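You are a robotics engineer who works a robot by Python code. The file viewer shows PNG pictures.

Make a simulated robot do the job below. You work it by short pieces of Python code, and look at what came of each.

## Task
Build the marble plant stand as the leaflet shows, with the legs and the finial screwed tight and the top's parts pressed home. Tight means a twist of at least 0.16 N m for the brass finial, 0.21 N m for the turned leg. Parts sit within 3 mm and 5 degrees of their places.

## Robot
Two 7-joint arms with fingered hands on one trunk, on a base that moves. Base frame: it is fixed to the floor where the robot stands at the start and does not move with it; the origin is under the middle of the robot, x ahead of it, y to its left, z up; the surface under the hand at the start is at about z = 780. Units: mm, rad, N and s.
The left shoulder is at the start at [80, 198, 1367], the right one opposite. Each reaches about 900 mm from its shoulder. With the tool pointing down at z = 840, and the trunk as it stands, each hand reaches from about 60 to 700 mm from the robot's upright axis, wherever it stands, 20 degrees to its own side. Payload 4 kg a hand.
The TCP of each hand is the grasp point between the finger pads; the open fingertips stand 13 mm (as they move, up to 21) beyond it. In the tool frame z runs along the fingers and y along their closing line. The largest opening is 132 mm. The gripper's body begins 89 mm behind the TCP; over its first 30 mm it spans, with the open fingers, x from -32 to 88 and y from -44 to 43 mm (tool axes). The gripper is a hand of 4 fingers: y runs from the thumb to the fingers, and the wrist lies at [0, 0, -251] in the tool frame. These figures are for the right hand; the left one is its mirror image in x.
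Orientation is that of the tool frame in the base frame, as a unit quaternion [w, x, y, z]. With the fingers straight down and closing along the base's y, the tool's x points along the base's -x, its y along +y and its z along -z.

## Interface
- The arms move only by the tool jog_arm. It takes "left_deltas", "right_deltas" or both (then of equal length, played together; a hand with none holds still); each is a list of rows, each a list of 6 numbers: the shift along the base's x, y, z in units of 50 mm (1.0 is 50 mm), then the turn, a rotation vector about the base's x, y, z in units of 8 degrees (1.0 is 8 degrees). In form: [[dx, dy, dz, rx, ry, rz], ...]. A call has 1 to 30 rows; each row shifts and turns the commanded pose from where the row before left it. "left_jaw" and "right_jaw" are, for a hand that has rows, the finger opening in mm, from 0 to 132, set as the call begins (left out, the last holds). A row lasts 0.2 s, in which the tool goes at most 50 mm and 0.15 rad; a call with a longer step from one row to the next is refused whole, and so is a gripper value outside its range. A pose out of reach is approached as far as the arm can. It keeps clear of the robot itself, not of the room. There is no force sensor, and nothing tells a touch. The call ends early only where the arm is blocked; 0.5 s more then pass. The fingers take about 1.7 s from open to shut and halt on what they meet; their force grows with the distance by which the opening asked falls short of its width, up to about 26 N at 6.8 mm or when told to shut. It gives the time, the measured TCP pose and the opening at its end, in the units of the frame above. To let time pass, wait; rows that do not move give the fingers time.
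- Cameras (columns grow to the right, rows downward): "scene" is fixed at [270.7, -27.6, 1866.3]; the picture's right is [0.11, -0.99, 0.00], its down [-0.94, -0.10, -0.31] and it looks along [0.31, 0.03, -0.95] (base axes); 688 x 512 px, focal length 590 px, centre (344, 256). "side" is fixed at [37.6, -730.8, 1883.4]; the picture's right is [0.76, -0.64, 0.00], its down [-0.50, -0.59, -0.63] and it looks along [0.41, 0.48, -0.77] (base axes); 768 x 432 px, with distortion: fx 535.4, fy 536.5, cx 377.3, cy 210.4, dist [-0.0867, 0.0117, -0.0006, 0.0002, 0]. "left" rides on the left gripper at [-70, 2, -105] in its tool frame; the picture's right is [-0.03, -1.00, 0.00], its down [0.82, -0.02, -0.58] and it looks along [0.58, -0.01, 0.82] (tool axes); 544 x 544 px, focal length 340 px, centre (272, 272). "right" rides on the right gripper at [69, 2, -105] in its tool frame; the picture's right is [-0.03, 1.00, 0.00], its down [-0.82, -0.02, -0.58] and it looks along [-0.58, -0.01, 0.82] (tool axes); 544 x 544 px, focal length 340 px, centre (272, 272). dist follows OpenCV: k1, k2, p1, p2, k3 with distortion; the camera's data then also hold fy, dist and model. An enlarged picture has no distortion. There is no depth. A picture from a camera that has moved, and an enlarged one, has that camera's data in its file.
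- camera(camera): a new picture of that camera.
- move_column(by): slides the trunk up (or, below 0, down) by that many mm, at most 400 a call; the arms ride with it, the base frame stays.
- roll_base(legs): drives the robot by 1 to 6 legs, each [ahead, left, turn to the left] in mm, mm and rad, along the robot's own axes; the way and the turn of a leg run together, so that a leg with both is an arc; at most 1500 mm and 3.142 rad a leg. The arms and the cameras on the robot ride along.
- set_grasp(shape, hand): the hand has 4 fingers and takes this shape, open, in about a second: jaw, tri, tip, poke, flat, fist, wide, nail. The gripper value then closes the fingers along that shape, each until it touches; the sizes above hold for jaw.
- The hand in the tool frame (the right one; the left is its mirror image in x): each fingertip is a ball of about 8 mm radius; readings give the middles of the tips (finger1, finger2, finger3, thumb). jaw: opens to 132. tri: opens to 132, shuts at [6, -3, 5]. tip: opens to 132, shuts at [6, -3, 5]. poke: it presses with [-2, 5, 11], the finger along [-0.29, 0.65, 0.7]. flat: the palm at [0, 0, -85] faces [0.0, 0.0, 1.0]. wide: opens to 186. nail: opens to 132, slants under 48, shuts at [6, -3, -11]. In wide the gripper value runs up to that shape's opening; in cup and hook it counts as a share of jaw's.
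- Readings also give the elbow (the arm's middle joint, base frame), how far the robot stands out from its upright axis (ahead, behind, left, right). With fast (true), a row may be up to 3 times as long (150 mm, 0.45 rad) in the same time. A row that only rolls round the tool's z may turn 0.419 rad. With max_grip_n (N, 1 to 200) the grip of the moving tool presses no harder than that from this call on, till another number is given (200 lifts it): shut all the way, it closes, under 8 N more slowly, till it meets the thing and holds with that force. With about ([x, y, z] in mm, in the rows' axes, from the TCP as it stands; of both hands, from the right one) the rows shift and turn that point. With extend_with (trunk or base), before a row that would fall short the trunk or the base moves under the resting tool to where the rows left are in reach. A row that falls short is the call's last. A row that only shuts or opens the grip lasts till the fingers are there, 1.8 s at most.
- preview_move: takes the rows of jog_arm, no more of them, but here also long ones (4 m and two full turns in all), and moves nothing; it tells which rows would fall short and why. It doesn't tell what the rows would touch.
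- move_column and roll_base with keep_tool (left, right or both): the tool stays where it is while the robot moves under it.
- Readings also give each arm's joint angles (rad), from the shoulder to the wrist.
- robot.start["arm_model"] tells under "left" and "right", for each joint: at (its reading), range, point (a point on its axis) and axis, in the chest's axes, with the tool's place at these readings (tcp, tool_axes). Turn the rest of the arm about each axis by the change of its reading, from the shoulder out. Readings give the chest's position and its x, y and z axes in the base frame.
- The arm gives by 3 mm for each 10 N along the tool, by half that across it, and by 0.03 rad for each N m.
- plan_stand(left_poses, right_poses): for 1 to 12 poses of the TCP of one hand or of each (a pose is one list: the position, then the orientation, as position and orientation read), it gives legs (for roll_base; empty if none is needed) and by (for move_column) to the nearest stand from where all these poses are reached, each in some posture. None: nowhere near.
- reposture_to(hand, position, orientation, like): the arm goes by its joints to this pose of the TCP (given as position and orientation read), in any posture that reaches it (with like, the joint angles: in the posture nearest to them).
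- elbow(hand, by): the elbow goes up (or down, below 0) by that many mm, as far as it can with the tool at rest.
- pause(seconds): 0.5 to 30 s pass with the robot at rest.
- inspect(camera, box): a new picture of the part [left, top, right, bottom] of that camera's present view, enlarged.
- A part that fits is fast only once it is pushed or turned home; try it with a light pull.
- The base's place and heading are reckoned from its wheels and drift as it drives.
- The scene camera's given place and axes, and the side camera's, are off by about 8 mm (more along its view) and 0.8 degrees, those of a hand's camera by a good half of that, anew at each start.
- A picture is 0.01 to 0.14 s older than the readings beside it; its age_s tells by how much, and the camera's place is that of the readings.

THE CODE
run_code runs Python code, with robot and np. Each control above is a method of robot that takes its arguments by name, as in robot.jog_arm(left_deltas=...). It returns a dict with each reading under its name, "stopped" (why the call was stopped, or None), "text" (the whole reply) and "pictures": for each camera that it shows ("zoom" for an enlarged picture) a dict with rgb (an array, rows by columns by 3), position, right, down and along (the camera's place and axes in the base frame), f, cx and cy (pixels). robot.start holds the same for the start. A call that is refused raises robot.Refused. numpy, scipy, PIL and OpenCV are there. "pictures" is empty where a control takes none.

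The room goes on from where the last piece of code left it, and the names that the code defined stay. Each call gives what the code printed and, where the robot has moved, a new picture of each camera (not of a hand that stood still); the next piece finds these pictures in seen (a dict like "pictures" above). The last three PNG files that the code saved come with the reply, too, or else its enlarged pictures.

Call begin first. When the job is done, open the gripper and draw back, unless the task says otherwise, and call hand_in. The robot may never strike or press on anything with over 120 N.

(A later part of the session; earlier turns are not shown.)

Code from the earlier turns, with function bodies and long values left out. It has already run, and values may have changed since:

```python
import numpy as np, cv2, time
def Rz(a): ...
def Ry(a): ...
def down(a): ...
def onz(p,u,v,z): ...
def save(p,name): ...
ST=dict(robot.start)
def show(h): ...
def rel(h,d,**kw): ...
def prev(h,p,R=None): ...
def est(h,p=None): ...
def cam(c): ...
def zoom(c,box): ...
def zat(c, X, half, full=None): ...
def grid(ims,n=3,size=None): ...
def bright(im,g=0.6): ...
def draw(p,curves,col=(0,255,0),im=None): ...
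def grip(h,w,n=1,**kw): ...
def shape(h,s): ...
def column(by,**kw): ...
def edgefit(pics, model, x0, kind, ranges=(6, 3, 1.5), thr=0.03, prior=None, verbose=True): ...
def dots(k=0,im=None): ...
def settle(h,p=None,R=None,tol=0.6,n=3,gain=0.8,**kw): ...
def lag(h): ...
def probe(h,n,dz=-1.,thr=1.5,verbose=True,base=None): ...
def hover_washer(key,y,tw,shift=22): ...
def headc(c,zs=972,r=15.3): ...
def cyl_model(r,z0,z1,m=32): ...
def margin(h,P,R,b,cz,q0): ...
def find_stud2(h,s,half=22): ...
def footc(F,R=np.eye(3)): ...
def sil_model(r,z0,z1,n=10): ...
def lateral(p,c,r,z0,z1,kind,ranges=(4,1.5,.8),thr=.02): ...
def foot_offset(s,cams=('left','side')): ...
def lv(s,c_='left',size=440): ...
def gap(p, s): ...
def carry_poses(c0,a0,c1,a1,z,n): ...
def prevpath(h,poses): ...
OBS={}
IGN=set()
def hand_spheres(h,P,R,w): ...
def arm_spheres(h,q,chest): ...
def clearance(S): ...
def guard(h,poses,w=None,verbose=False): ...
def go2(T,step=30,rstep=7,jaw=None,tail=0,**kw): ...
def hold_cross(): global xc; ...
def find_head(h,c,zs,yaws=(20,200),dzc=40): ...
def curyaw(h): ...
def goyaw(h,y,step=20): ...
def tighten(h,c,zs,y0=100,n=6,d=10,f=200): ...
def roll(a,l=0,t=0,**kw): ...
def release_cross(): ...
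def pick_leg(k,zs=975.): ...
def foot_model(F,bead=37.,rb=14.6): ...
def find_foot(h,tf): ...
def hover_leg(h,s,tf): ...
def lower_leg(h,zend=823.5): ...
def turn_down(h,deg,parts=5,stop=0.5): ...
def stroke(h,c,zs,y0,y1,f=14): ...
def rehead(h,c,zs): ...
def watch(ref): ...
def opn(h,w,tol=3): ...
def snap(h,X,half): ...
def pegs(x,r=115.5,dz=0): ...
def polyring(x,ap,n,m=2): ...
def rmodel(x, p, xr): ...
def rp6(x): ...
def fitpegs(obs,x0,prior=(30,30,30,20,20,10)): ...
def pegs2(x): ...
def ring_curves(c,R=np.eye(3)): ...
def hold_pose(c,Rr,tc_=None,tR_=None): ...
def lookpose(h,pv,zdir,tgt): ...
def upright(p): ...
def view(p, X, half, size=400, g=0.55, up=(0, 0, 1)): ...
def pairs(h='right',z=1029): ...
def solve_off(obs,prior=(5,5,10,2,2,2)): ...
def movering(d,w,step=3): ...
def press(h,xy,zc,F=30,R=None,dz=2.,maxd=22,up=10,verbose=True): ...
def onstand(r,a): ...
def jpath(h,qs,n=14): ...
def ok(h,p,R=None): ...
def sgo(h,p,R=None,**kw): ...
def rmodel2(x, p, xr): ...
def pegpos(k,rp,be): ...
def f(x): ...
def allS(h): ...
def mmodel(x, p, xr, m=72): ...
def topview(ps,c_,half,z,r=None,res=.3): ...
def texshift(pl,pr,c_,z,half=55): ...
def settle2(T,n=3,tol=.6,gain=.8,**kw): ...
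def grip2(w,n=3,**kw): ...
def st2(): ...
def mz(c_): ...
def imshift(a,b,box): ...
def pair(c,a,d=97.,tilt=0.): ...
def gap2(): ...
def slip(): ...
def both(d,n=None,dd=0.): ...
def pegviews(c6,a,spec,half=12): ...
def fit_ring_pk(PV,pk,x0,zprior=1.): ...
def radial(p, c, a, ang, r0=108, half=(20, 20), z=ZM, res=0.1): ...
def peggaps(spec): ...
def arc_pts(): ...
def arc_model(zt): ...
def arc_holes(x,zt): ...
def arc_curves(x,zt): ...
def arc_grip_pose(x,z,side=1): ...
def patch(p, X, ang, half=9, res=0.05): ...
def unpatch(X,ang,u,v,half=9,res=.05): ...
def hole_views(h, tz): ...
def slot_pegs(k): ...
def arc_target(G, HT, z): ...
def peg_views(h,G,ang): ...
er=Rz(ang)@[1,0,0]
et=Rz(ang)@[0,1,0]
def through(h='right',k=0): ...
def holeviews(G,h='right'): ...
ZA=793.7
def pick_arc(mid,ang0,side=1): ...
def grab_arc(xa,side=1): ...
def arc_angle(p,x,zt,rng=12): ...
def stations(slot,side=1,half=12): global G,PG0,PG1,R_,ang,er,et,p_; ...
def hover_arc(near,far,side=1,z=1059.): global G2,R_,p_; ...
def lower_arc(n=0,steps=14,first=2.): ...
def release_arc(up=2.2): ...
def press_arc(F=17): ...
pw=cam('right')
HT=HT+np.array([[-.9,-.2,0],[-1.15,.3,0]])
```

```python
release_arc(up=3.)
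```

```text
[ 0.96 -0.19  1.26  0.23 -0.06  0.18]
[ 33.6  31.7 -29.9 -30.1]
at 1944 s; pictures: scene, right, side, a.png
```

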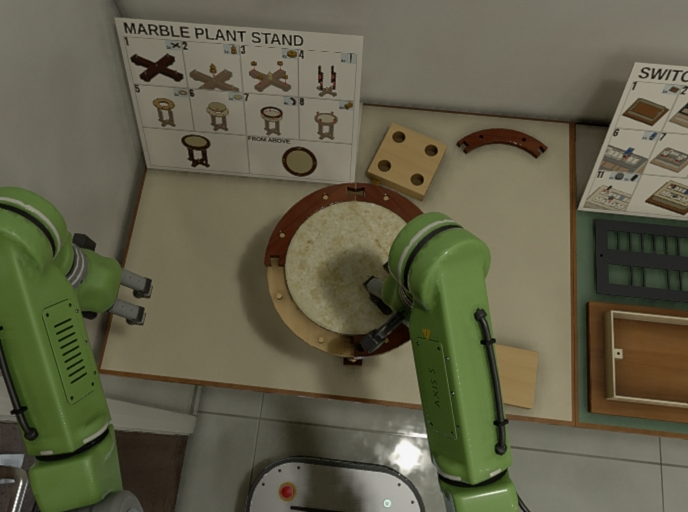

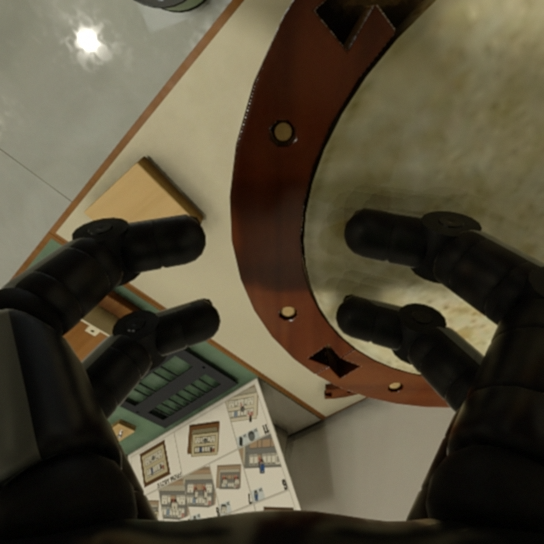

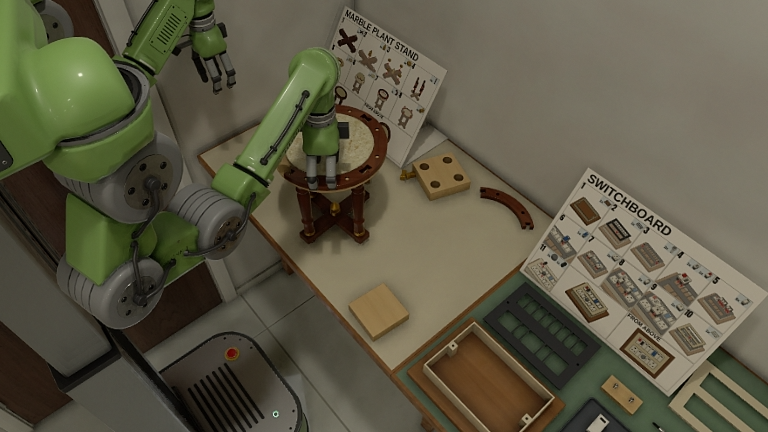

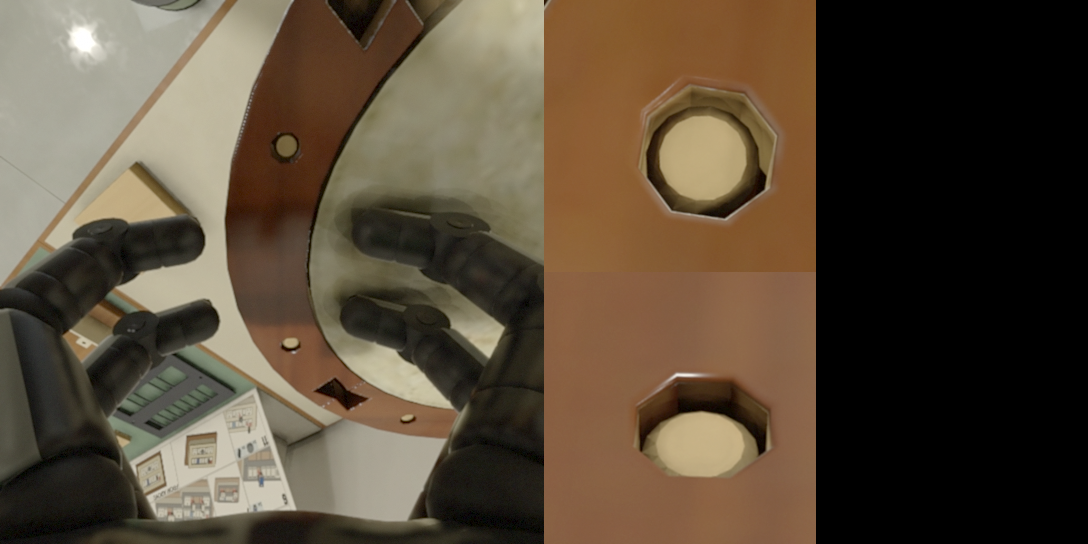

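```python
import inspect as _i
press_arc()
print(ST['right_width'], est('right'))
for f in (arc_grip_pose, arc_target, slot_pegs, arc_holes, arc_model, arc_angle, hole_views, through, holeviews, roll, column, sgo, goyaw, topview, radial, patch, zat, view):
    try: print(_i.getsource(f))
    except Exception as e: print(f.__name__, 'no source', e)
```

```text
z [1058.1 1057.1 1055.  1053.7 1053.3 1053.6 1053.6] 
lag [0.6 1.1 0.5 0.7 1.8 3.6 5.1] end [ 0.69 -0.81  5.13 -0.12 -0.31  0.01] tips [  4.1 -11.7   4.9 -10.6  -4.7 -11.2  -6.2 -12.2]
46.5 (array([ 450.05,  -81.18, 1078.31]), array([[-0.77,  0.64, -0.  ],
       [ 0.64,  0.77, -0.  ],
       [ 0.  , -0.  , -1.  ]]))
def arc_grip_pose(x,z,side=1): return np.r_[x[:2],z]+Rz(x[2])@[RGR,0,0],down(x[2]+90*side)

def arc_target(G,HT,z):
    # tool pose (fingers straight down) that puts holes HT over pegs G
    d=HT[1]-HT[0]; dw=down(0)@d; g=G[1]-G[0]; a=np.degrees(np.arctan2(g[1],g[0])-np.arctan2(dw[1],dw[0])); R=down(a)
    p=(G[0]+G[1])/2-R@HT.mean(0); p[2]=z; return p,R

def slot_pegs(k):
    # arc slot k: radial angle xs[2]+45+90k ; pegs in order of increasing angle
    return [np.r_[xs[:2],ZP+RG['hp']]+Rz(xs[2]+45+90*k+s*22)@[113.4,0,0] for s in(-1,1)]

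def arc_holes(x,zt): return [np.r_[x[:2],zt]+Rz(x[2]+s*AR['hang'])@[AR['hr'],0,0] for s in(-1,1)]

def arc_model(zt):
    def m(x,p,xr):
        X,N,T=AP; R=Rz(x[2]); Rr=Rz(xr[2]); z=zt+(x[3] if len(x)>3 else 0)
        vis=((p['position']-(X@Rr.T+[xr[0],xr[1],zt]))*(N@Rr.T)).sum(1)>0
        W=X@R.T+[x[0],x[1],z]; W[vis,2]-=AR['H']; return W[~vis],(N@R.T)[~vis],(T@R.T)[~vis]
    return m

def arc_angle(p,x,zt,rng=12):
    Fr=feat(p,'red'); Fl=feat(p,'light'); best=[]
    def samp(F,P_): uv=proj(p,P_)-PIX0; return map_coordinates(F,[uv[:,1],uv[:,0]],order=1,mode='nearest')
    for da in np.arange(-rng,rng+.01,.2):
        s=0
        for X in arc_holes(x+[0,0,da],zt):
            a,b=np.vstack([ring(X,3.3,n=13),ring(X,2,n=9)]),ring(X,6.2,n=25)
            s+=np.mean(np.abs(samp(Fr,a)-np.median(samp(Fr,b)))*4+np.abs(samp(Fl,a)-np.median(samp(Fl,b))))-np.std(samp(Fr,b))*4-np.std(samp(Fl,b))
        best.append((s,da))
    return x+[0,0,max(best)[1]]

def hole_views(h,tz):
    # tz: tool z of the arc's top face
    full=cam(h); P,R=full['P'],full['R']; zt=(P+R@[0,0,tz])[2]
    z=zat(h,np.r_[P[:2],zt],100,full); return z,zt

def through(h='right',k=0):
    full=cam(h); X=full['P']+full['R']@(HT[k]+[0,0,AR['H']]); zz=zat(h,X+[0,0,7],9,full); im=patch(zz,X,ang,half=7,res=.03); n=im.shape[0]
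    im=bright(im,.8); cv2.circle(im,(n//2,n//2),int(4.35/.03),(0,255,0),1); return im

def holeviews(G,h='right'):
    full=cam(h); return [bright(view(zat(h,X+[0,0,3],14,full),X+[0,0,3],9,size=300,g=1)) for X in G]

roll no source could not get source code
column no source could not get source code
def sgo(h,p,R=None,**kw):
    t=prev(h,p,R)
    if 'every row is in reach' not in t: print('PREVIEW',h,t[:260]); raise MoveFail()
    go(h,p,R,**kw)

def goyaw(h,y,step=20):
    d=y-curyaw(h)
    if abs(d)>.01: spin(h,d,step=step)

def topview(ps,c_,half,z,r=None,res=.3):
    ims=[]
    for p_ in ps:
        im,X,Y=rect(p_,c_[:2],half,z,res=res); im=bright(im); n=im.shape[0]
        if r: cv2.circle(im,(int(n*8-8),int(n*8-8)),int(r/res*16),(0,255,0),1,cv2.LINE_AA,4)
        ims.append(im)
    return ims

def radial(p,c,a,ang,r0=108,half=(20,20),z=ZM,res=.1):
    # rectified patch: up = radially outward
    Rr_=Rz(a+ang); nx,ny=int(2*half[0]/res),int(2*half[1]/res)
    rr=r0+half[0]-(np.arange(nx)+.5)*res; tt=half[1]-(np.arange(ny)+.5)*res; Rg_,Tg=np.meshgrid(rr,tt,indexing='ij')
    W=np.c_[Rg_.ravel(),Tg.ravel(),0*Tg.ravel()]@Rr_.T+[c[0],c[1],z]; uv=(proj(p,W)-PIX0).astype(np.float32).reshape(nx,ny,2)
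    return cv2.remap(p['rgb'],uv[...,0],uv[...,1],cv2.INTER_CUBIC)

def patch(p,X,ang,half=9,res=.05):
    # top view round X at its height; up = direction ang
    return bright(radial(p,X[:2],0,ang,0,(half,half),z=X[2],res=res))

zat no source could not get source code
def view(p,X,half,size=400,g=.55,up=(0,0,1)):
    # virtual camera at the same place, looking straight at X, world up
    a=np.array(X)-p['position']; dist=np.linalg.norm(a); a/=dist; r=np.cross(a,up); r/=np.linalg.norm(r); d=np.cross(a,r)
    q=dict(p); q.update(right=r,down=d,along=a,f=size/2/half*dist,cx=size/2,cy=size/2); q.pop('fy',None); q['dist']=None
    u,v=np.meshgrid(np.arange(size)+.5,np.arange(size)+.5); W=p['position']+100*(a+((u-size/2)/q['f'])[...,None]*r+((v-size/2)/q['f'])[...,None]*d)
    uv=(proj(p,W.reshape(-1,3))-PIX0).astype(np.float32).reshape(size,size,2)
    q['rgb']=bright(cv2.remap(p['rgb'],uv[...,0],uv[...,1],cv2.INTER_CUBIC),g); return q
at 1955 s; pictures: scene, right, side
```

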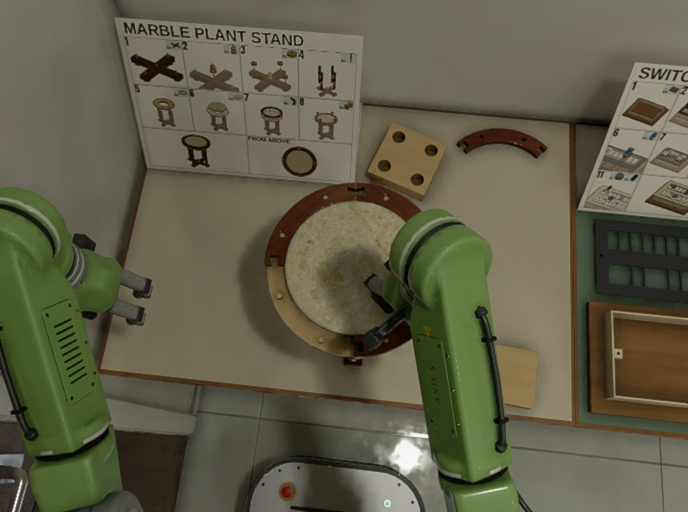

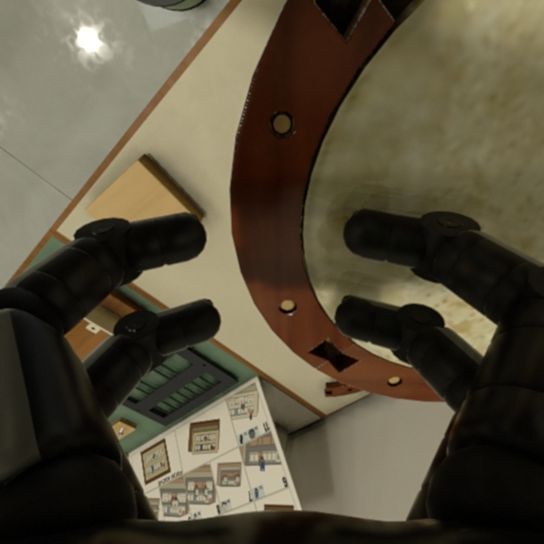

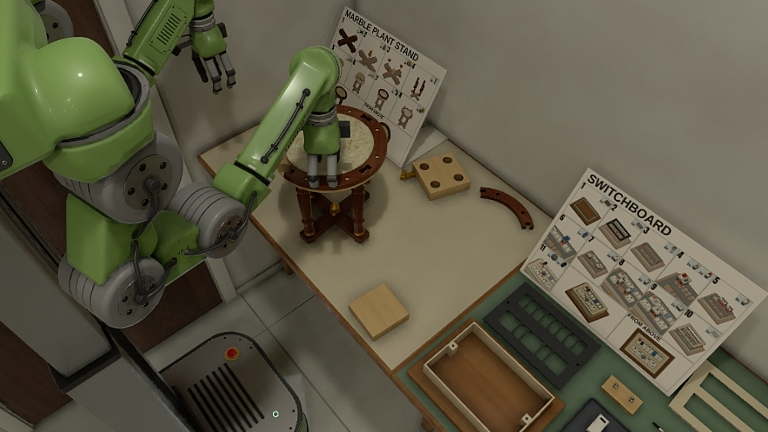

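```python
a=zoom('scene',[60,0,200,140]); b=zoom('side',[230,0,370,140]); c=zoom('scene',[420,60,620,200]); d=zoom('side',[430,120,590,250])
save(grid([bright(a),bright(b),bright(c),bright(d)],2,size=700),'a.png')
print(a['rgb'].shape,b['rgb'].shape)
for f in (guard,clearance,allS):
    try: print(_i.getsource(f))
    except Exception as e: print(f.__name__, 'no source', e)
print(OBS.keys() if hasattr(OBS,'keys') else OBS)
```

```text
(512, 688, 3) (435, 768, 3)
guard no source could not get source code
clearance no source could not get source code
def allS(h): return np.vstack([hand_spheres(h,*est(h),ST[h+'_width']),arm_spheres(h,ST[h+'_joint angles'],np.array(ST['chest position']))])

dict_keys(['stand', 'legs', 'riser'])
at 1955 s; pictures: none, as the robot has not moved
```

View /tmp/a.png

```text
The path /tmp/a.png does not exist. Please provide a valid path.
```

```python
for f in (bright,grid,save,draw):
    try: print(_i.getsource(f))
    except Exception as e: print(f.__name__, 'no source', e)
save(grid([bright(x['rgb']) for x in (a,b,c,d)],2,size=700),'a.png')
```

```text
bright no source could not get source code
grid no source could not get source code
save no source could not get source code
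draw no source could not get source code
at 1955 s; pictures: none, as the robot has not moved
```

```python
import os,dis
print(os.getcwd(), [ (f,os.path.getmtime(f)) for f in os.listdir('.') if f.endswith('png')], __import__('time').time())
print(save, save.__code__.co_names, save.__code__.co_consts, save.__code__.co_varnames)
from PIL import Image
Image.fromarray(grid([bright(x['rgb']) for x in (a,b,c,d)],2,size=700)).save('w.png')
```

```text
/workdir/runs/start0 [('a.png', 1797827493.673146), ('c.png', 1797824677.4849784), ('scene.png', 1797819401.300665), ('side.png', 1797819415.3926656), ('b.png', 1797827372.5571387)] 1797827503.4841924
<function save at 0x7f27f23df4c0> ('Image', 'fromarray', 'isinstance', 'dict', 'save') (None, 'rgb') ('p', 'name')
at 1955 s; pictures: none, as the robot has not moved
```

View /workdir/runs/start0/w.png

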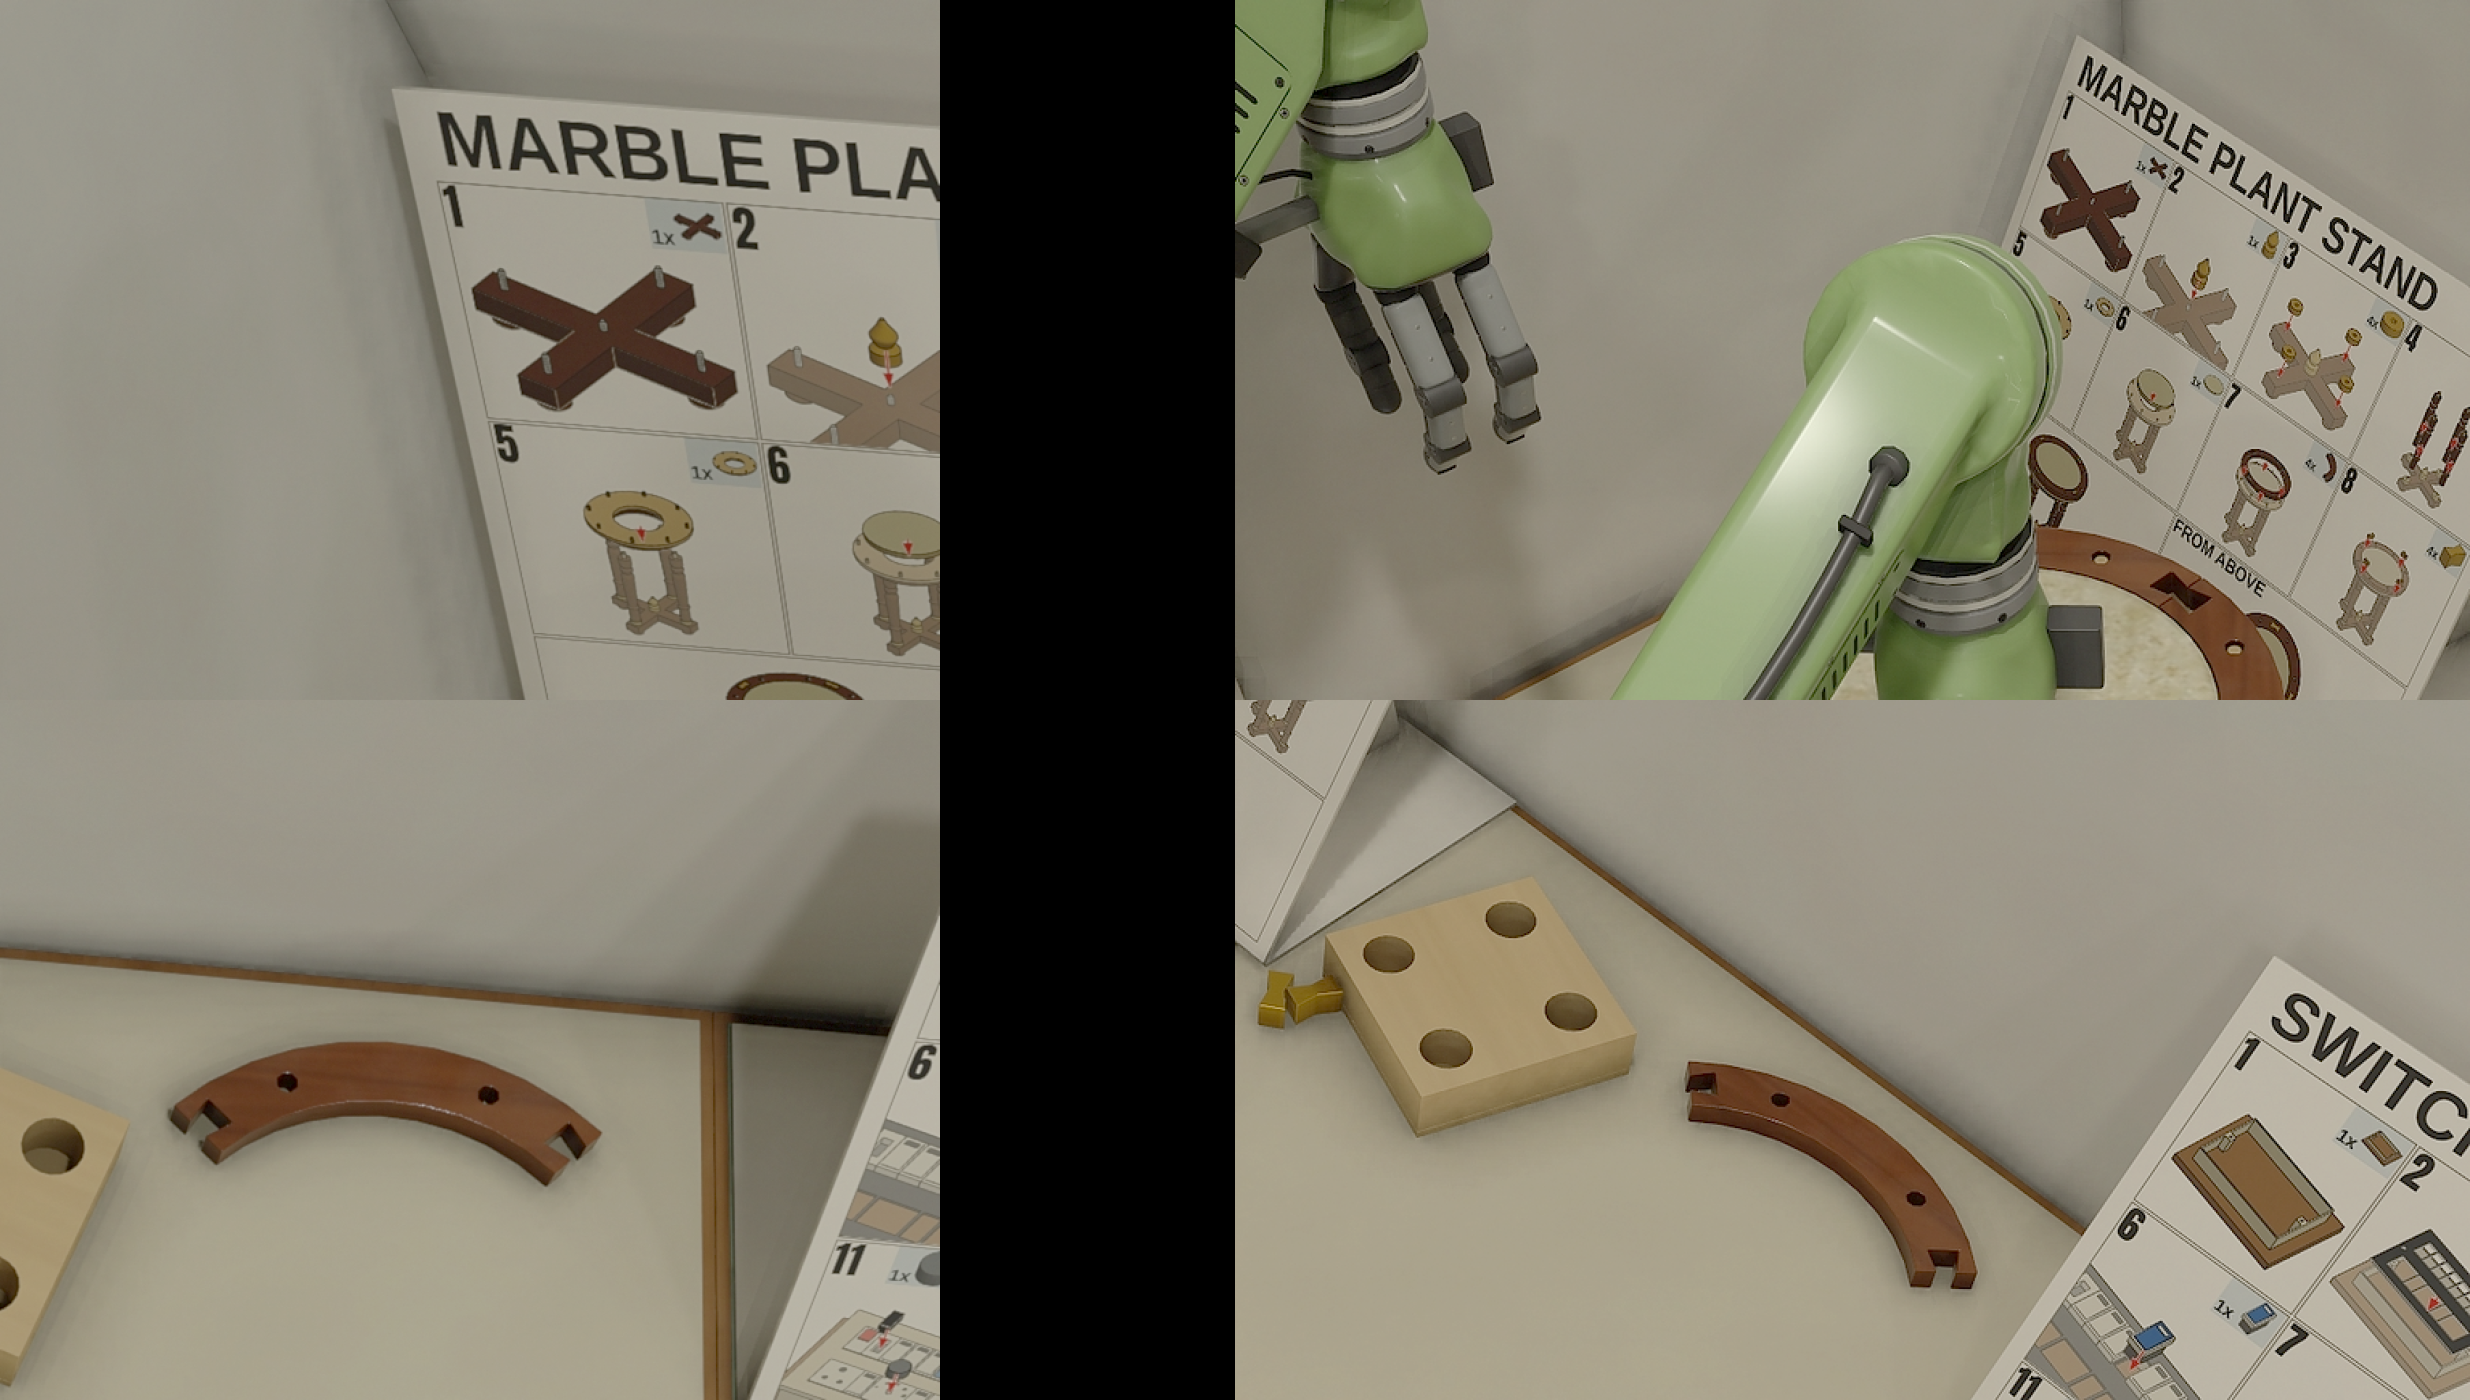

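```python
def rayd(p,u,v): 
    d_=p['along']+(u-p['cx'])/p['f']*np.array(p['right'])+(v-p['cy'])/p['f']*np.array(p['down']); return d_/np.linalg.norm(d_)
sa=512/700; sb=435/700
for (u,v) in ((386,2),(427,73)):
    da=rayd(a,u*sa,v*sa); db=rayd(b,886*sb,30*sb)
    A=np.c_[da[:2],-db[:2]]; t=np.linalg.solve(A,(np.array(b['position'])-a['position'])[:2]); print(a['position']+t[0]*da, b['position']+t[1]*db)
# table far edge, arc
for (u,v) in ((10,250),(360,281),(700,310)): print('edge',onz(c,(u*sa,v*sa),780) if True else 0)
for (u,v) in ((287,381),(488,395),(380,342),(940,215),(750,700)): print('pt',onz(c,(u*sa,v*sa),792.7))
for (u,v) in ((1780-1235,400),(1916-1235,498)): print('pt side',onz(d,(u*sb,v*sb),792.7))
for (u,v) in ((1520-1235,107),(2085-1235,527)): print('edge side',onz(d,(u*sb,v*sb),780))
del a,b,c,d
print([k for k in ST.keys()])
```

```text
[ 966.28  463.98 1020.79] [ 966.28  463.98 1016.06]
[964.04 461.11 988.44] [ 964.04  461.11 1018.15]
Traceback (most recent call last):
  File "code214", line 8, in <module>
    for (u,v) in ((10,250),(360,281),(700,310)): print('edge',onz(c,(u*sa,v*sa),780) if True else 0)
                                                              ~~~^^^^^^^^^^^^^^^^^^^
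TypeError: onz() missing 1 required positional argument: 'z'
at 1955 s; pictures: none, as the robot has not moved
```

```python
print(ST['text'] if 'text' in ST else [k for k in ST.keys()])
print([k for k in ST.keys()])
c_=zoom('scene',[420,60,620,200]); 
for (u,v) in ((10,250),(360,281),(700,310)): print('edge',onz(c_,u*sa,v*sa,780))
for (u,v) in ((287,381),(488,395),(380,342),(125,425),(750,700)): print('pt',onz(c_,u*sa,v*sa,792.7))
from scipy.spatial.transform import Rotation as _Ro
def pose7(p,R): q=_Ro.from_matrix(R).as_quat(); return list(map(float,p))+[q[3],q[0],q[1],q[2]]
for tilt in (15,25,35):
    Rt=Ry(-tilt)@down(-90); print(Rt[:,2])
    r=robot.plan_stand(right_poses=[pose7([910,-263,795],Rt),pose7([900,-263,860],Rt),pose7([760,-263,795],Rt),pose7([760,-263,780],down(-90)),pose7([760,-263,900],down(-90))]); print(r['text'])
```

```text
time_s: 1955.2
left_position: [412.7, 318.9, 1094.0]
left_orientation: [-0.002, 1.0, 0.001, -0.003]
left_width: 40.6
left_shape: jaw
left_fingertips: [[-18.0, 28.4, 4.5], [18.2, 28.5, 5.1], [17.2, -28.3, 4.8], [-17.6, -28.9, 4.6]]
left_joint angles: [0.328, -0.611, 1.623, 1.037, 1.878, 2.82, -0.04]
left_elbow: [141.8, 215.9, 1236.9]
right_position: [449.8, -80.8, 1079.1]
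right_orientation: [-0.001, 0.339, 0.941, -0.001]
right_width: 46.5
right_shape: nail
right_fingertips: [[18.6, 30.1, -11.3], [-17.8, 30.3, -10.9], [-17.8, -28.8, -9.9], [18.1, -30.1, -9.5]]
right_joint angles: [-0.295, -0.49, 1.55, 0.949, 2.0, 2.691, 1.438]
right_elbow: [171.2, -172.8, 1234.9]
right joints allow a turn about the tool's z of: [1.571, -4.538]
trunk travel left (down, up): [-843.0, -3.0]
robot x, y, heading: [6.5, -2.5, 0.023]
stands out: [513.0, 275.0, 379.0, 288.0]
chest position: [8.6, -2.5, 1432.7]
chest axes: [[0.9998, 0.0222, -0.0015], [-0.0222, 0.9998, -0.0004], [0.0015, 0.0005, 1.0]]
['stopped', 'text', 'time_s', 'left_position', 'left_orientation', 'left_width', 'left_shape', 'left_fingertips', 'left_joint angles', 'left_elbow', 'right_position', 'right_orientation', 'right_width', 'right_shape', 'right_fingertips', 'right_joint angles', 'right_elbow', 'trunk travel left (down, up)', 'robot x, y, heading', 'stands out', 'chest position', 'chest axes', 'pictures', 'arm_model', 'right hand out of reach, approached as far as the arm can', "right joints allow a turn about the tool's z of", "left joints allow a turn about the tool's z of", 'left hand out of reach, approached as far as the arm can']
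edge [ 957.92 -102.66  780.  ]
edge [ 957.59 -256.83  780.  ]
edge [ 957.84 -404.9   780.  ]
pt [ 897.07 -224.32  792.7 ]
pt [ 898.9  -310.02  792.7 ]
pt [ 920.12 -263.48  792.7 ]
pt [ 868.86 -156.32  792.7 ]
pt [ 767.52 -418.82  792.7 ]
[ 0.26  0.   -0.97]
legs: [[300.0, 0.0, 0.0]]
by: -200.0
[ 0.42  0.   -0.91]
legs: [[300.0, -75.0, 0.0]]
by: -100.0
[ 0.57  0.   -0.82]
legs: [[225.0, 0.0, 0.0]]
by: -200.0
at 1955 s; pictures: scene, side, 3988_zoom.png
```

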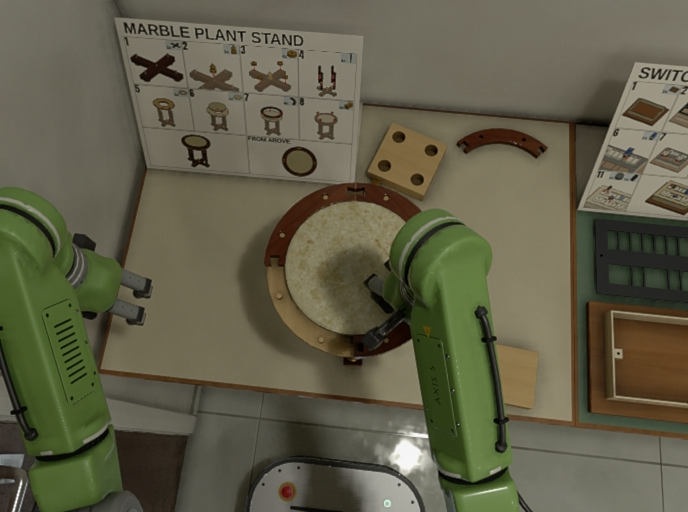

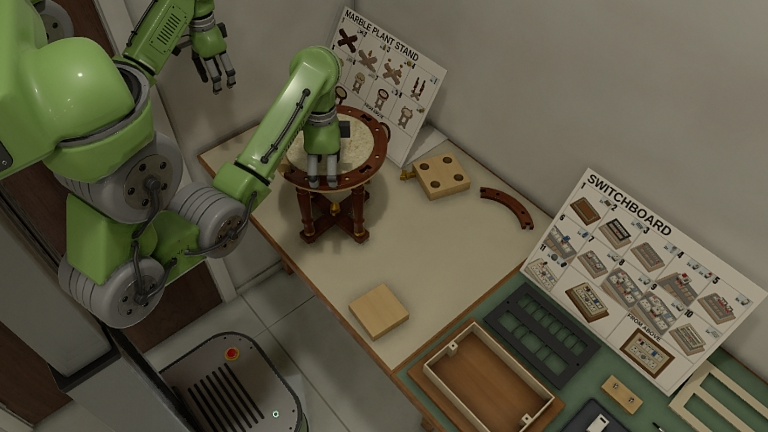

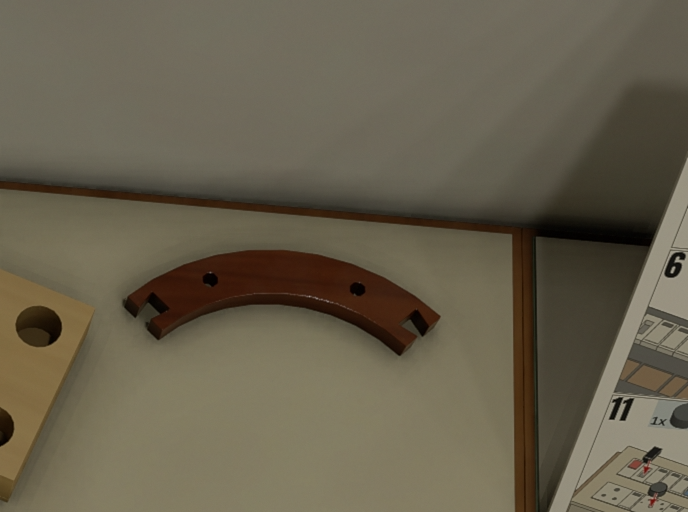

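```python
print(OBS)
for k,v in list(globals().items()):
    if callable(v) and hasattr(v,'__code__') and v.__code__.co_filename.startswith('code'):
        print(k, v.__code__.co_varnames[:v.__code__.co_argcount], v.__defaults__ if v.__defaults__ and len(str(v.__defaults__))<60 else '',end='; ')
print()
for tilt in (25,35):
  for dzc in (-70,-130):
    for b_ in (100,140,180,220):
        t=prev('right',np.array([905-b_,-263,800-dzc]),Ry(-tilt)@down(-90)); t2=prev('right',np.array([740-b_,-263,780-dzc]),down(-90))
        print(tilt,dzc,b_,'every row is in reach' in t,'every row is in reach' in t2)
```

```text
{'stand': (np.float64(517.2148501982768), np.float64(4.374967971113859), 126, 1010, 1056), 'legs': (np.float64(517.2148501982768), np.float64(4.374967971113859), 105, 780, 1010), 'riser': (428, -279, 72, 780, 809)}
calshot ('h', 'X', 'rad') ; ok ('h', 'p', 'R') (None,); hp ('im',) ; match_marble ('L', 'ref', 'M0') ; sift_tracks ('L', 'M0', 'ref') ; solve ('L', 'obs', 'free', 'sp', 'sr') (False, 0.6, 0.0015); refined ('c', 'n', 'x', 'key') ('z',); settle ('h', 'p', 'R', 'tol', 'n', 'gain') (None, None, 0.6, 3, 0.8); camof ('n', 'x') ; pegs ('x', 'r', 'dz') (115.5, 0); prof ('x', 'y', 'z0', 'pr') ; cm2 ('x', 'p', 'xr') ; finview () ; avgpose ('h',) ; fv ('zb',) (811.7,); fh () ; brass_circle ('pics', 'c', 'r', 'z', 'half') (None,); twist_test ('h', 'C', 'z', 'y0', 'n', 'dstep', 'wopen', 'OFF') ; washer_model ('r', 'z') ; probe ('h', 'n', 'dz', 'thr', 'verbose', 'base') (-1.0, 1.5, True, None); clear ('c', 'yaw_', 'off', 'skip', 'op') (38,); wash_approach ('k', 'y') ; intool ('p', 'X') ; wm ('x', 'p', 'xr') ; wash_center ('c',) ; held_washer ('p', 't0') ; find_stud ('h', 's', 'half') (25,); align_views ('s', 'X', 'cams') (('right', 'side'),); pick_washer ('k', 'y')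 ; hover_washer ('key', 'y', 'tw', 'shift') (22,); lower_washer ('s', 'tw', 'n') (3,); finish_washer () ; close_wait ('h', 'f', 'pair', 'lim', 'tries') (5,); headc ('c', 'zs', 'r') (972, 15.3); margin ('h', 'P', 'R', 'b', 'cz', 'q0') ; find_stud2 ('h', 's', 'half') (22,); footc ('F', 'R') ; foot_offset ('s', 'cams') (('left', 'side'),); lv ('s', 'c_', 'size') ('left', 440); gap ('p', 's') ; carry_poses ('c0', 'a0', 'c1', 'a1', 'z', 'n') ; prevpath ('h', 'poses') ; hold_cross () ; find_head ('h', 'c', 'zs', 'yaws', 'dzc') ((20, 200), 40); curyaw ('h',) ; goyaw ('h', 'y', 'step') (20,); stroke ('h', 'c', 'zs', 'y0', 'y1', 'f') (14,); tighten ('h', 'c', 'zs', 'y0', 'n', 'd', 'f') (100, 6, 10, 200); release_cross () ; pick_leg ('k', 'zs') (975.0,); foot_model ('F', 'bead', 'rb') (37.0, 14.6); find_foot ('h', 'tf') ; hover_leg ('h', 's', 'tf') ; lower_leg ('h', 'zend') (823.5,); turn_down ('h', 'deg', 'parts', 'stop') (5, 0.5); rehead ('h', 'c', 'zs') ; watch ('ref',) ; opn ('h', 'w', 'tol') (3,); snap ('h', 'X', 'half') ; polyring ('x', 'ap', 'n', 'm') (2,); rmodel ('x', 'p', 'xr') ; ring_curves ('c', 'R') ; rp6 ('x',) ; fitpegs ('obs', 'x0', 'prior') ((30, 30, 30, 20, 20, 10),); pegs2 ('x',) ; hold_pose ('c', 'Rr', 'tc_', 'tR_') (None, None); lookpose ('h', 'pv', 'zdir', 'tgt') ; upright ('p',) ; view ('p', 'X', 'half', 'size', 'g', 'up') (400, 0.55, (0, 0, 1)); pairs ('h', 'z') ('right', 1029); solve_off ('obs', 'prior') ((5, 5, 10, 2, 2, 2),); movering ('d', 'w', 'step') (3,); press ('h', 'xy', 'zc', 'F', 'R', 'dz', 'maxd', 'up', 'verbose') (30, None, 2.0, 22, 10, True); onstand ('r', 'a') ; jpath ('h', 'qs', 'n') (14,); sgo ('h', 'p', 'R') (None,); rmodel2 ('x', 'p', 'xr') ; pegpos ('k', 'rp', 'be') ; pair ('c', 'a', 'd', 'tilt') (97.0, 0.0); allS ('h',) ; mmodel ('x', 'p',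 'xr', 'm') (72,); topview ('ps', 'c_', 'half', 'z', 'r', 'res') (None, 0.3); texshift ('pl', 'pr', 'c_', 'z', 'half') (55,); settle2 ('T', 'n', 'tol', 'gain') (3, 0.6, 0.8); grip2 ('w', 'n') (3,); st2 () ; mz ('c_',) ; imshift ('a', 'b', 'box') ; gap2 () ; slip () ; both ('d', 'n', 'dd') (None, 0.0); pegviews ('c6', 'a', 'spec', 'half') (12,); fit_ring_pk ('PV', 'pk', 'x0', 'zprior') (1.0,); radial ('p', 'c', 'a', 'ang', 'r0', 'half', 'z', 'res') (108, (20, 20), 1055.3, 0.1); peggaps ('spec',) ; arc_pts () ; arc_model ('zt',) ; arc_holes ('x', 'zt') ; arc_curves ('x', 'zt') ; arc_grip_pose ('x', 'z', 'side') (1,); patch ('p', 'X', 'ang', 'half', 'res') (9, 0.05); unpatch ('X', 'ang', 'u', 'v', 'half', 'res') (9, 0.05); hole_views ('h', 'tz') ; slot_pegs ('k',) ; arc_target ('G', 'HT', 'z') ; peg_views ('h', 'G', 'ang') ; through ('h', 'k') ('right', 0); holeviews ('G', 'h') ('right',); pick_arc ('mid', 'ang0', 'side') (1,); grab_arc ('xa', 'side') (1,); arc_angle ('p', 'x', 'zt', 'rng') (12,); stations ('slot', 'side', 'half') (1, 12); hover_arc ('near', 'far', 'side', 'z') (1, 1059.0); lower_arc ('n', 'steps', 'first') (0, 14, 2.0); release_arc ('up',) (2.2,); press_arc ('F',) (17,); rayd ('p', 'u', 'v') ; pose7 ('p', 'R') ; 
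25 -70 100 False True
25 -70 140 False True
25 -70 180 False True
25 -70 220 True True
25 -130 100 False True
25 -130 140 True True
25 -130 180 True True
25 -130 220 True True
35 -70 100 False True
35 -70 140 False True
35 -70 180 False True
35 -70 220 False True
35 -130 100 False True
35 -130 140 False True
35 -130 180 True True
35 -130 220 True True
at 1955 s; pictures: scene, side
```

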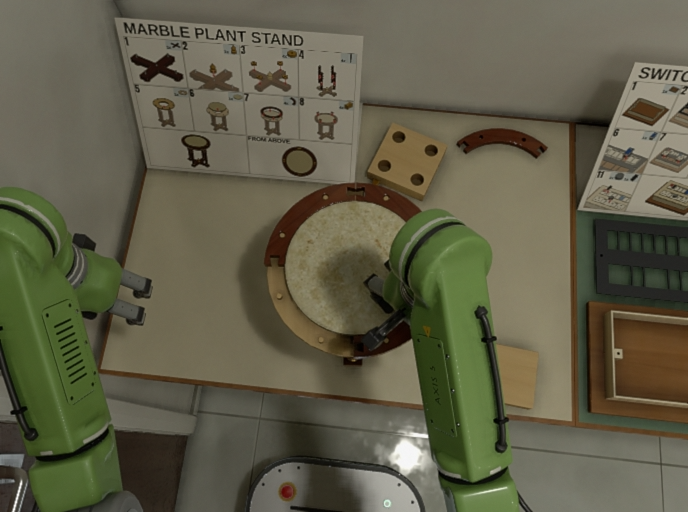

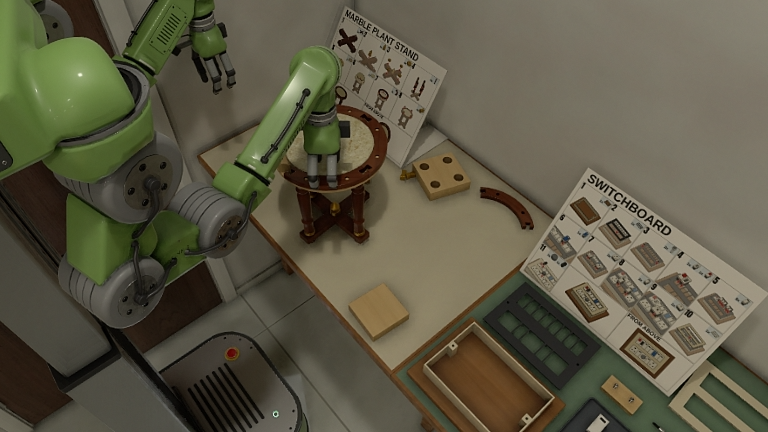

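```python
IGN.update(OBS)
try: sgo('right',[450,-90,1088],None); sgo('right',[470,-280,1088],None)
finally: IGN.clear()
goyaw('right',-90)
S=np.vstack([allS('left'),allS('right')]); S2=S+[190,0,-130,0]; print(clearance(S2), S2[:,1].min(), (S2[:,1]+S2[:,3]).max())
roll(190,0); column(-130); show()
```

```text
(83.7, 'stand', 68) -317.77631454054506 383.02749490142605
base [195.3, 4.1, 0.021] []
chest [197.9, 0.9, 1300.8] []
Traceback (most recent call last):
  File "code218", line 6, in <module>
    roll(190,0); column(-130); show()
                               ~~~~^^
TypeError: show() missing 1 required positional argument: 'h'
at 1964 s; pictures: scene, right, left, side
```

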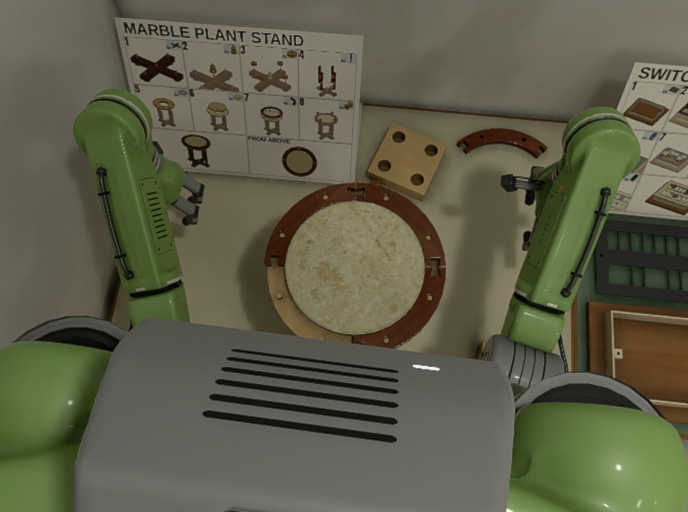

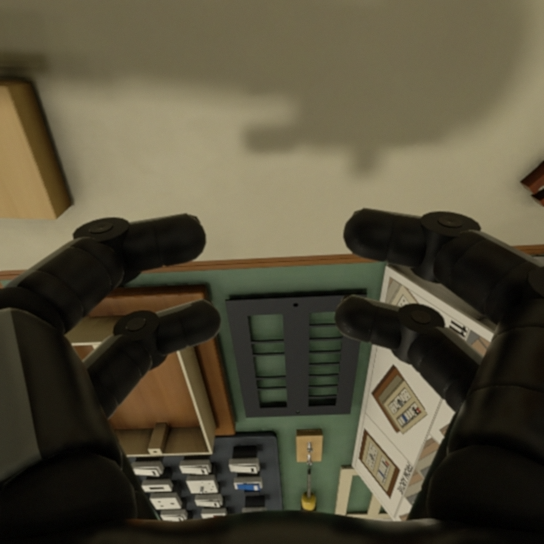

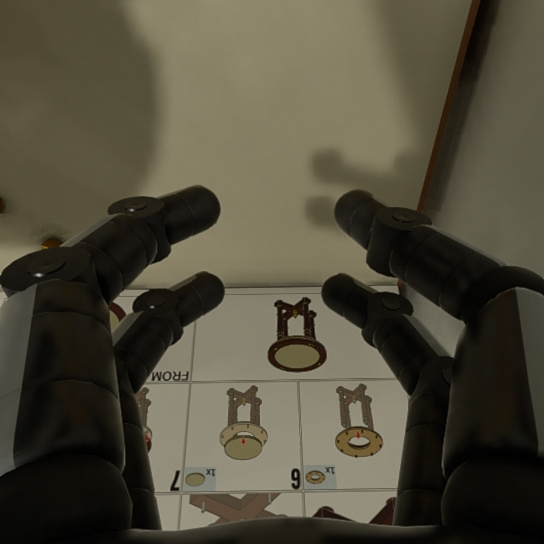

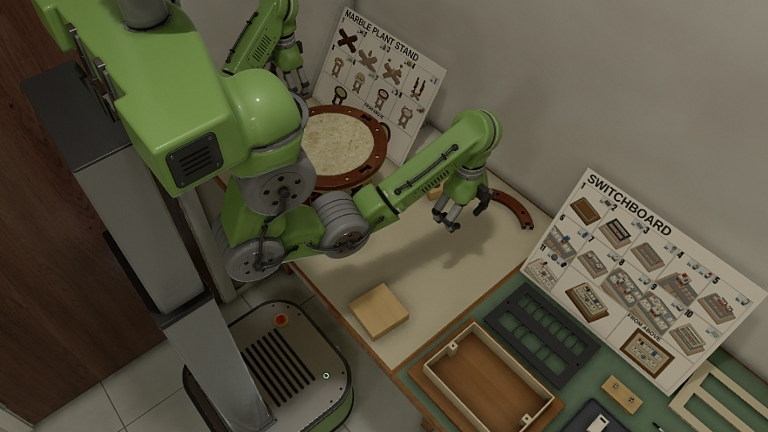

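```python
shape('right','jaw') if shape.__code__.co_varnames[0]=='h' else shape('jaw','right')
grip('right',60,n=2,max_grip_n=200)
Rt=Ry(-25)@down(-90)
sgo('right',[760,-263,900],Rt); sgo('right',[860,-263,870],Rt); settle('right',n=1)
xa=np.r_[906-113,-264,0.]
z=zat('right',[900,-263,ZA],130); xa=edgefit([z],arc_model(ZA),xa,'red',ranges=(14,7,3,1),prior=[15,15,8]); print(xa, xa[:2]+(Rz(xa[2])@[113,0,0])[:2])
save(draw(z,arc_curves(xa,ZA),im=dots()),'a.png'); print(est('right'),ST['chest position'],ST['right_elbow'])
```

```text
fit [ 799.82 -252.68    1.62] n [25] of 37 med 0.07 inl 1.00
[ 799.82 -252.68    1.62] [ 912.77 -249.49]
(array([ 860.81, -263.4 ,  870.03]), array([[-0.  ,  0.91,  0.42],
       [ 1.  ,  0.  ,  0.  ],
       [ 0.  ,  0.42, -0.91]])) [199.2, 0.0, 1293.5] [456.3, -218.4, 1036.9]
at 1970 s; pictures: scene, right, side, a.png
```

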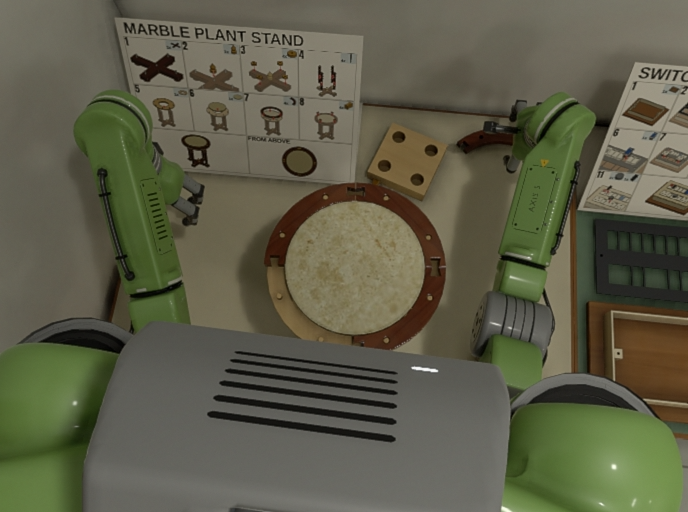

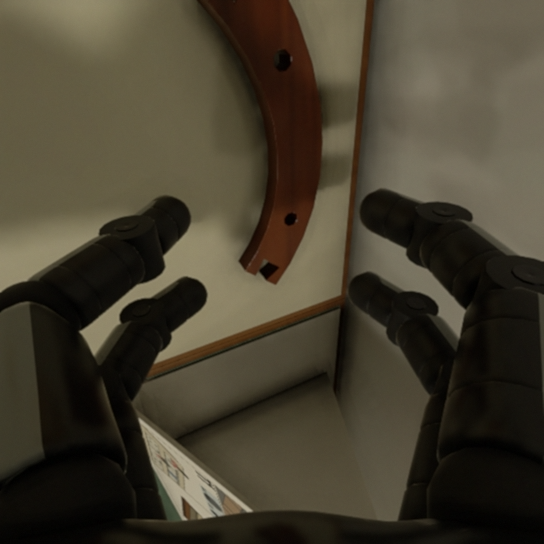

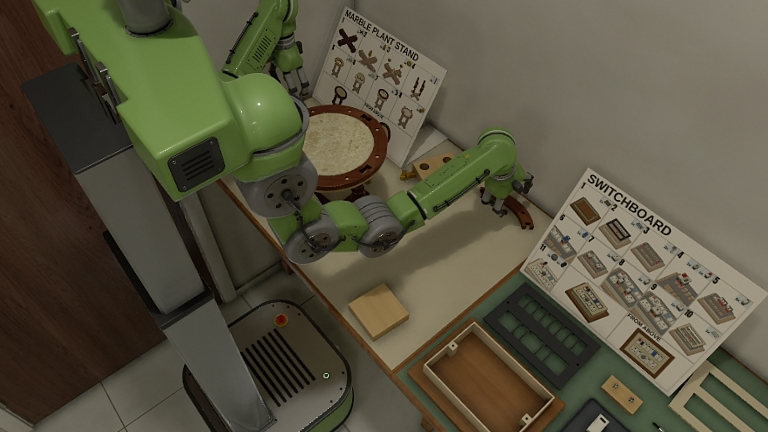

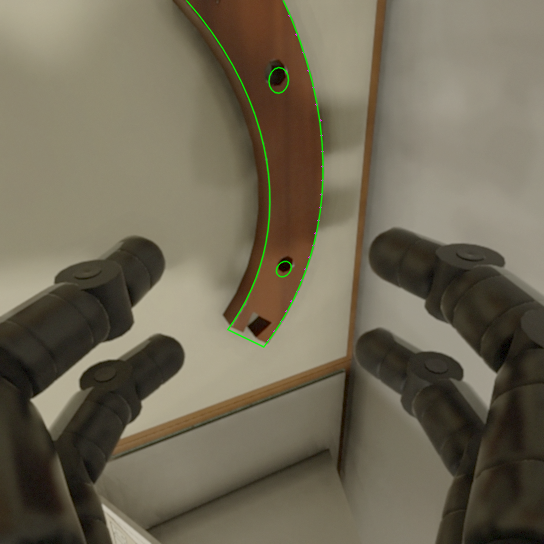

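```python
grip('right',0,n=4,max_grip_n=200)
sgo('right',[916,-248,835],Rt,step=20); settle('right',[916,-248,816],Rt,step=8,n=2)
b0=lag('right'); print(b0)
L=probe('right',14,dz=-1.2,thr=2.2,base=b0[2]); print(lag('right'),ST['chest position'],ST['right_elbow'],clearance(allS('right')))
i0=cam('right'); rel('right',[-12,0,0],step=4); print(lag('right')); i1=cam('right')
save(grid([bright(i0['rgb']),bright(i1['rgb'])],2),'a.png')
```

```text
[-0.22  0.46  1.05 -0.31 -0.21 -0.13]
probe cmd z 804.0 [ 0.6  0.4  0.8  0.4  0.  -0.3  0.4  1.7  2.6  4.5]
[-0.38  0.35  4.46 -0.29 -0.42 -0.17] [199.2, 1.6, 1293.5] [500.4, -216.4, 1050.8] (39.5, 'stand', 27)
[ 1.08  0.78  3.41 -0.23 -0.5  -0.13]
at 1982 s; pictures: scene, right, side, a.png
```

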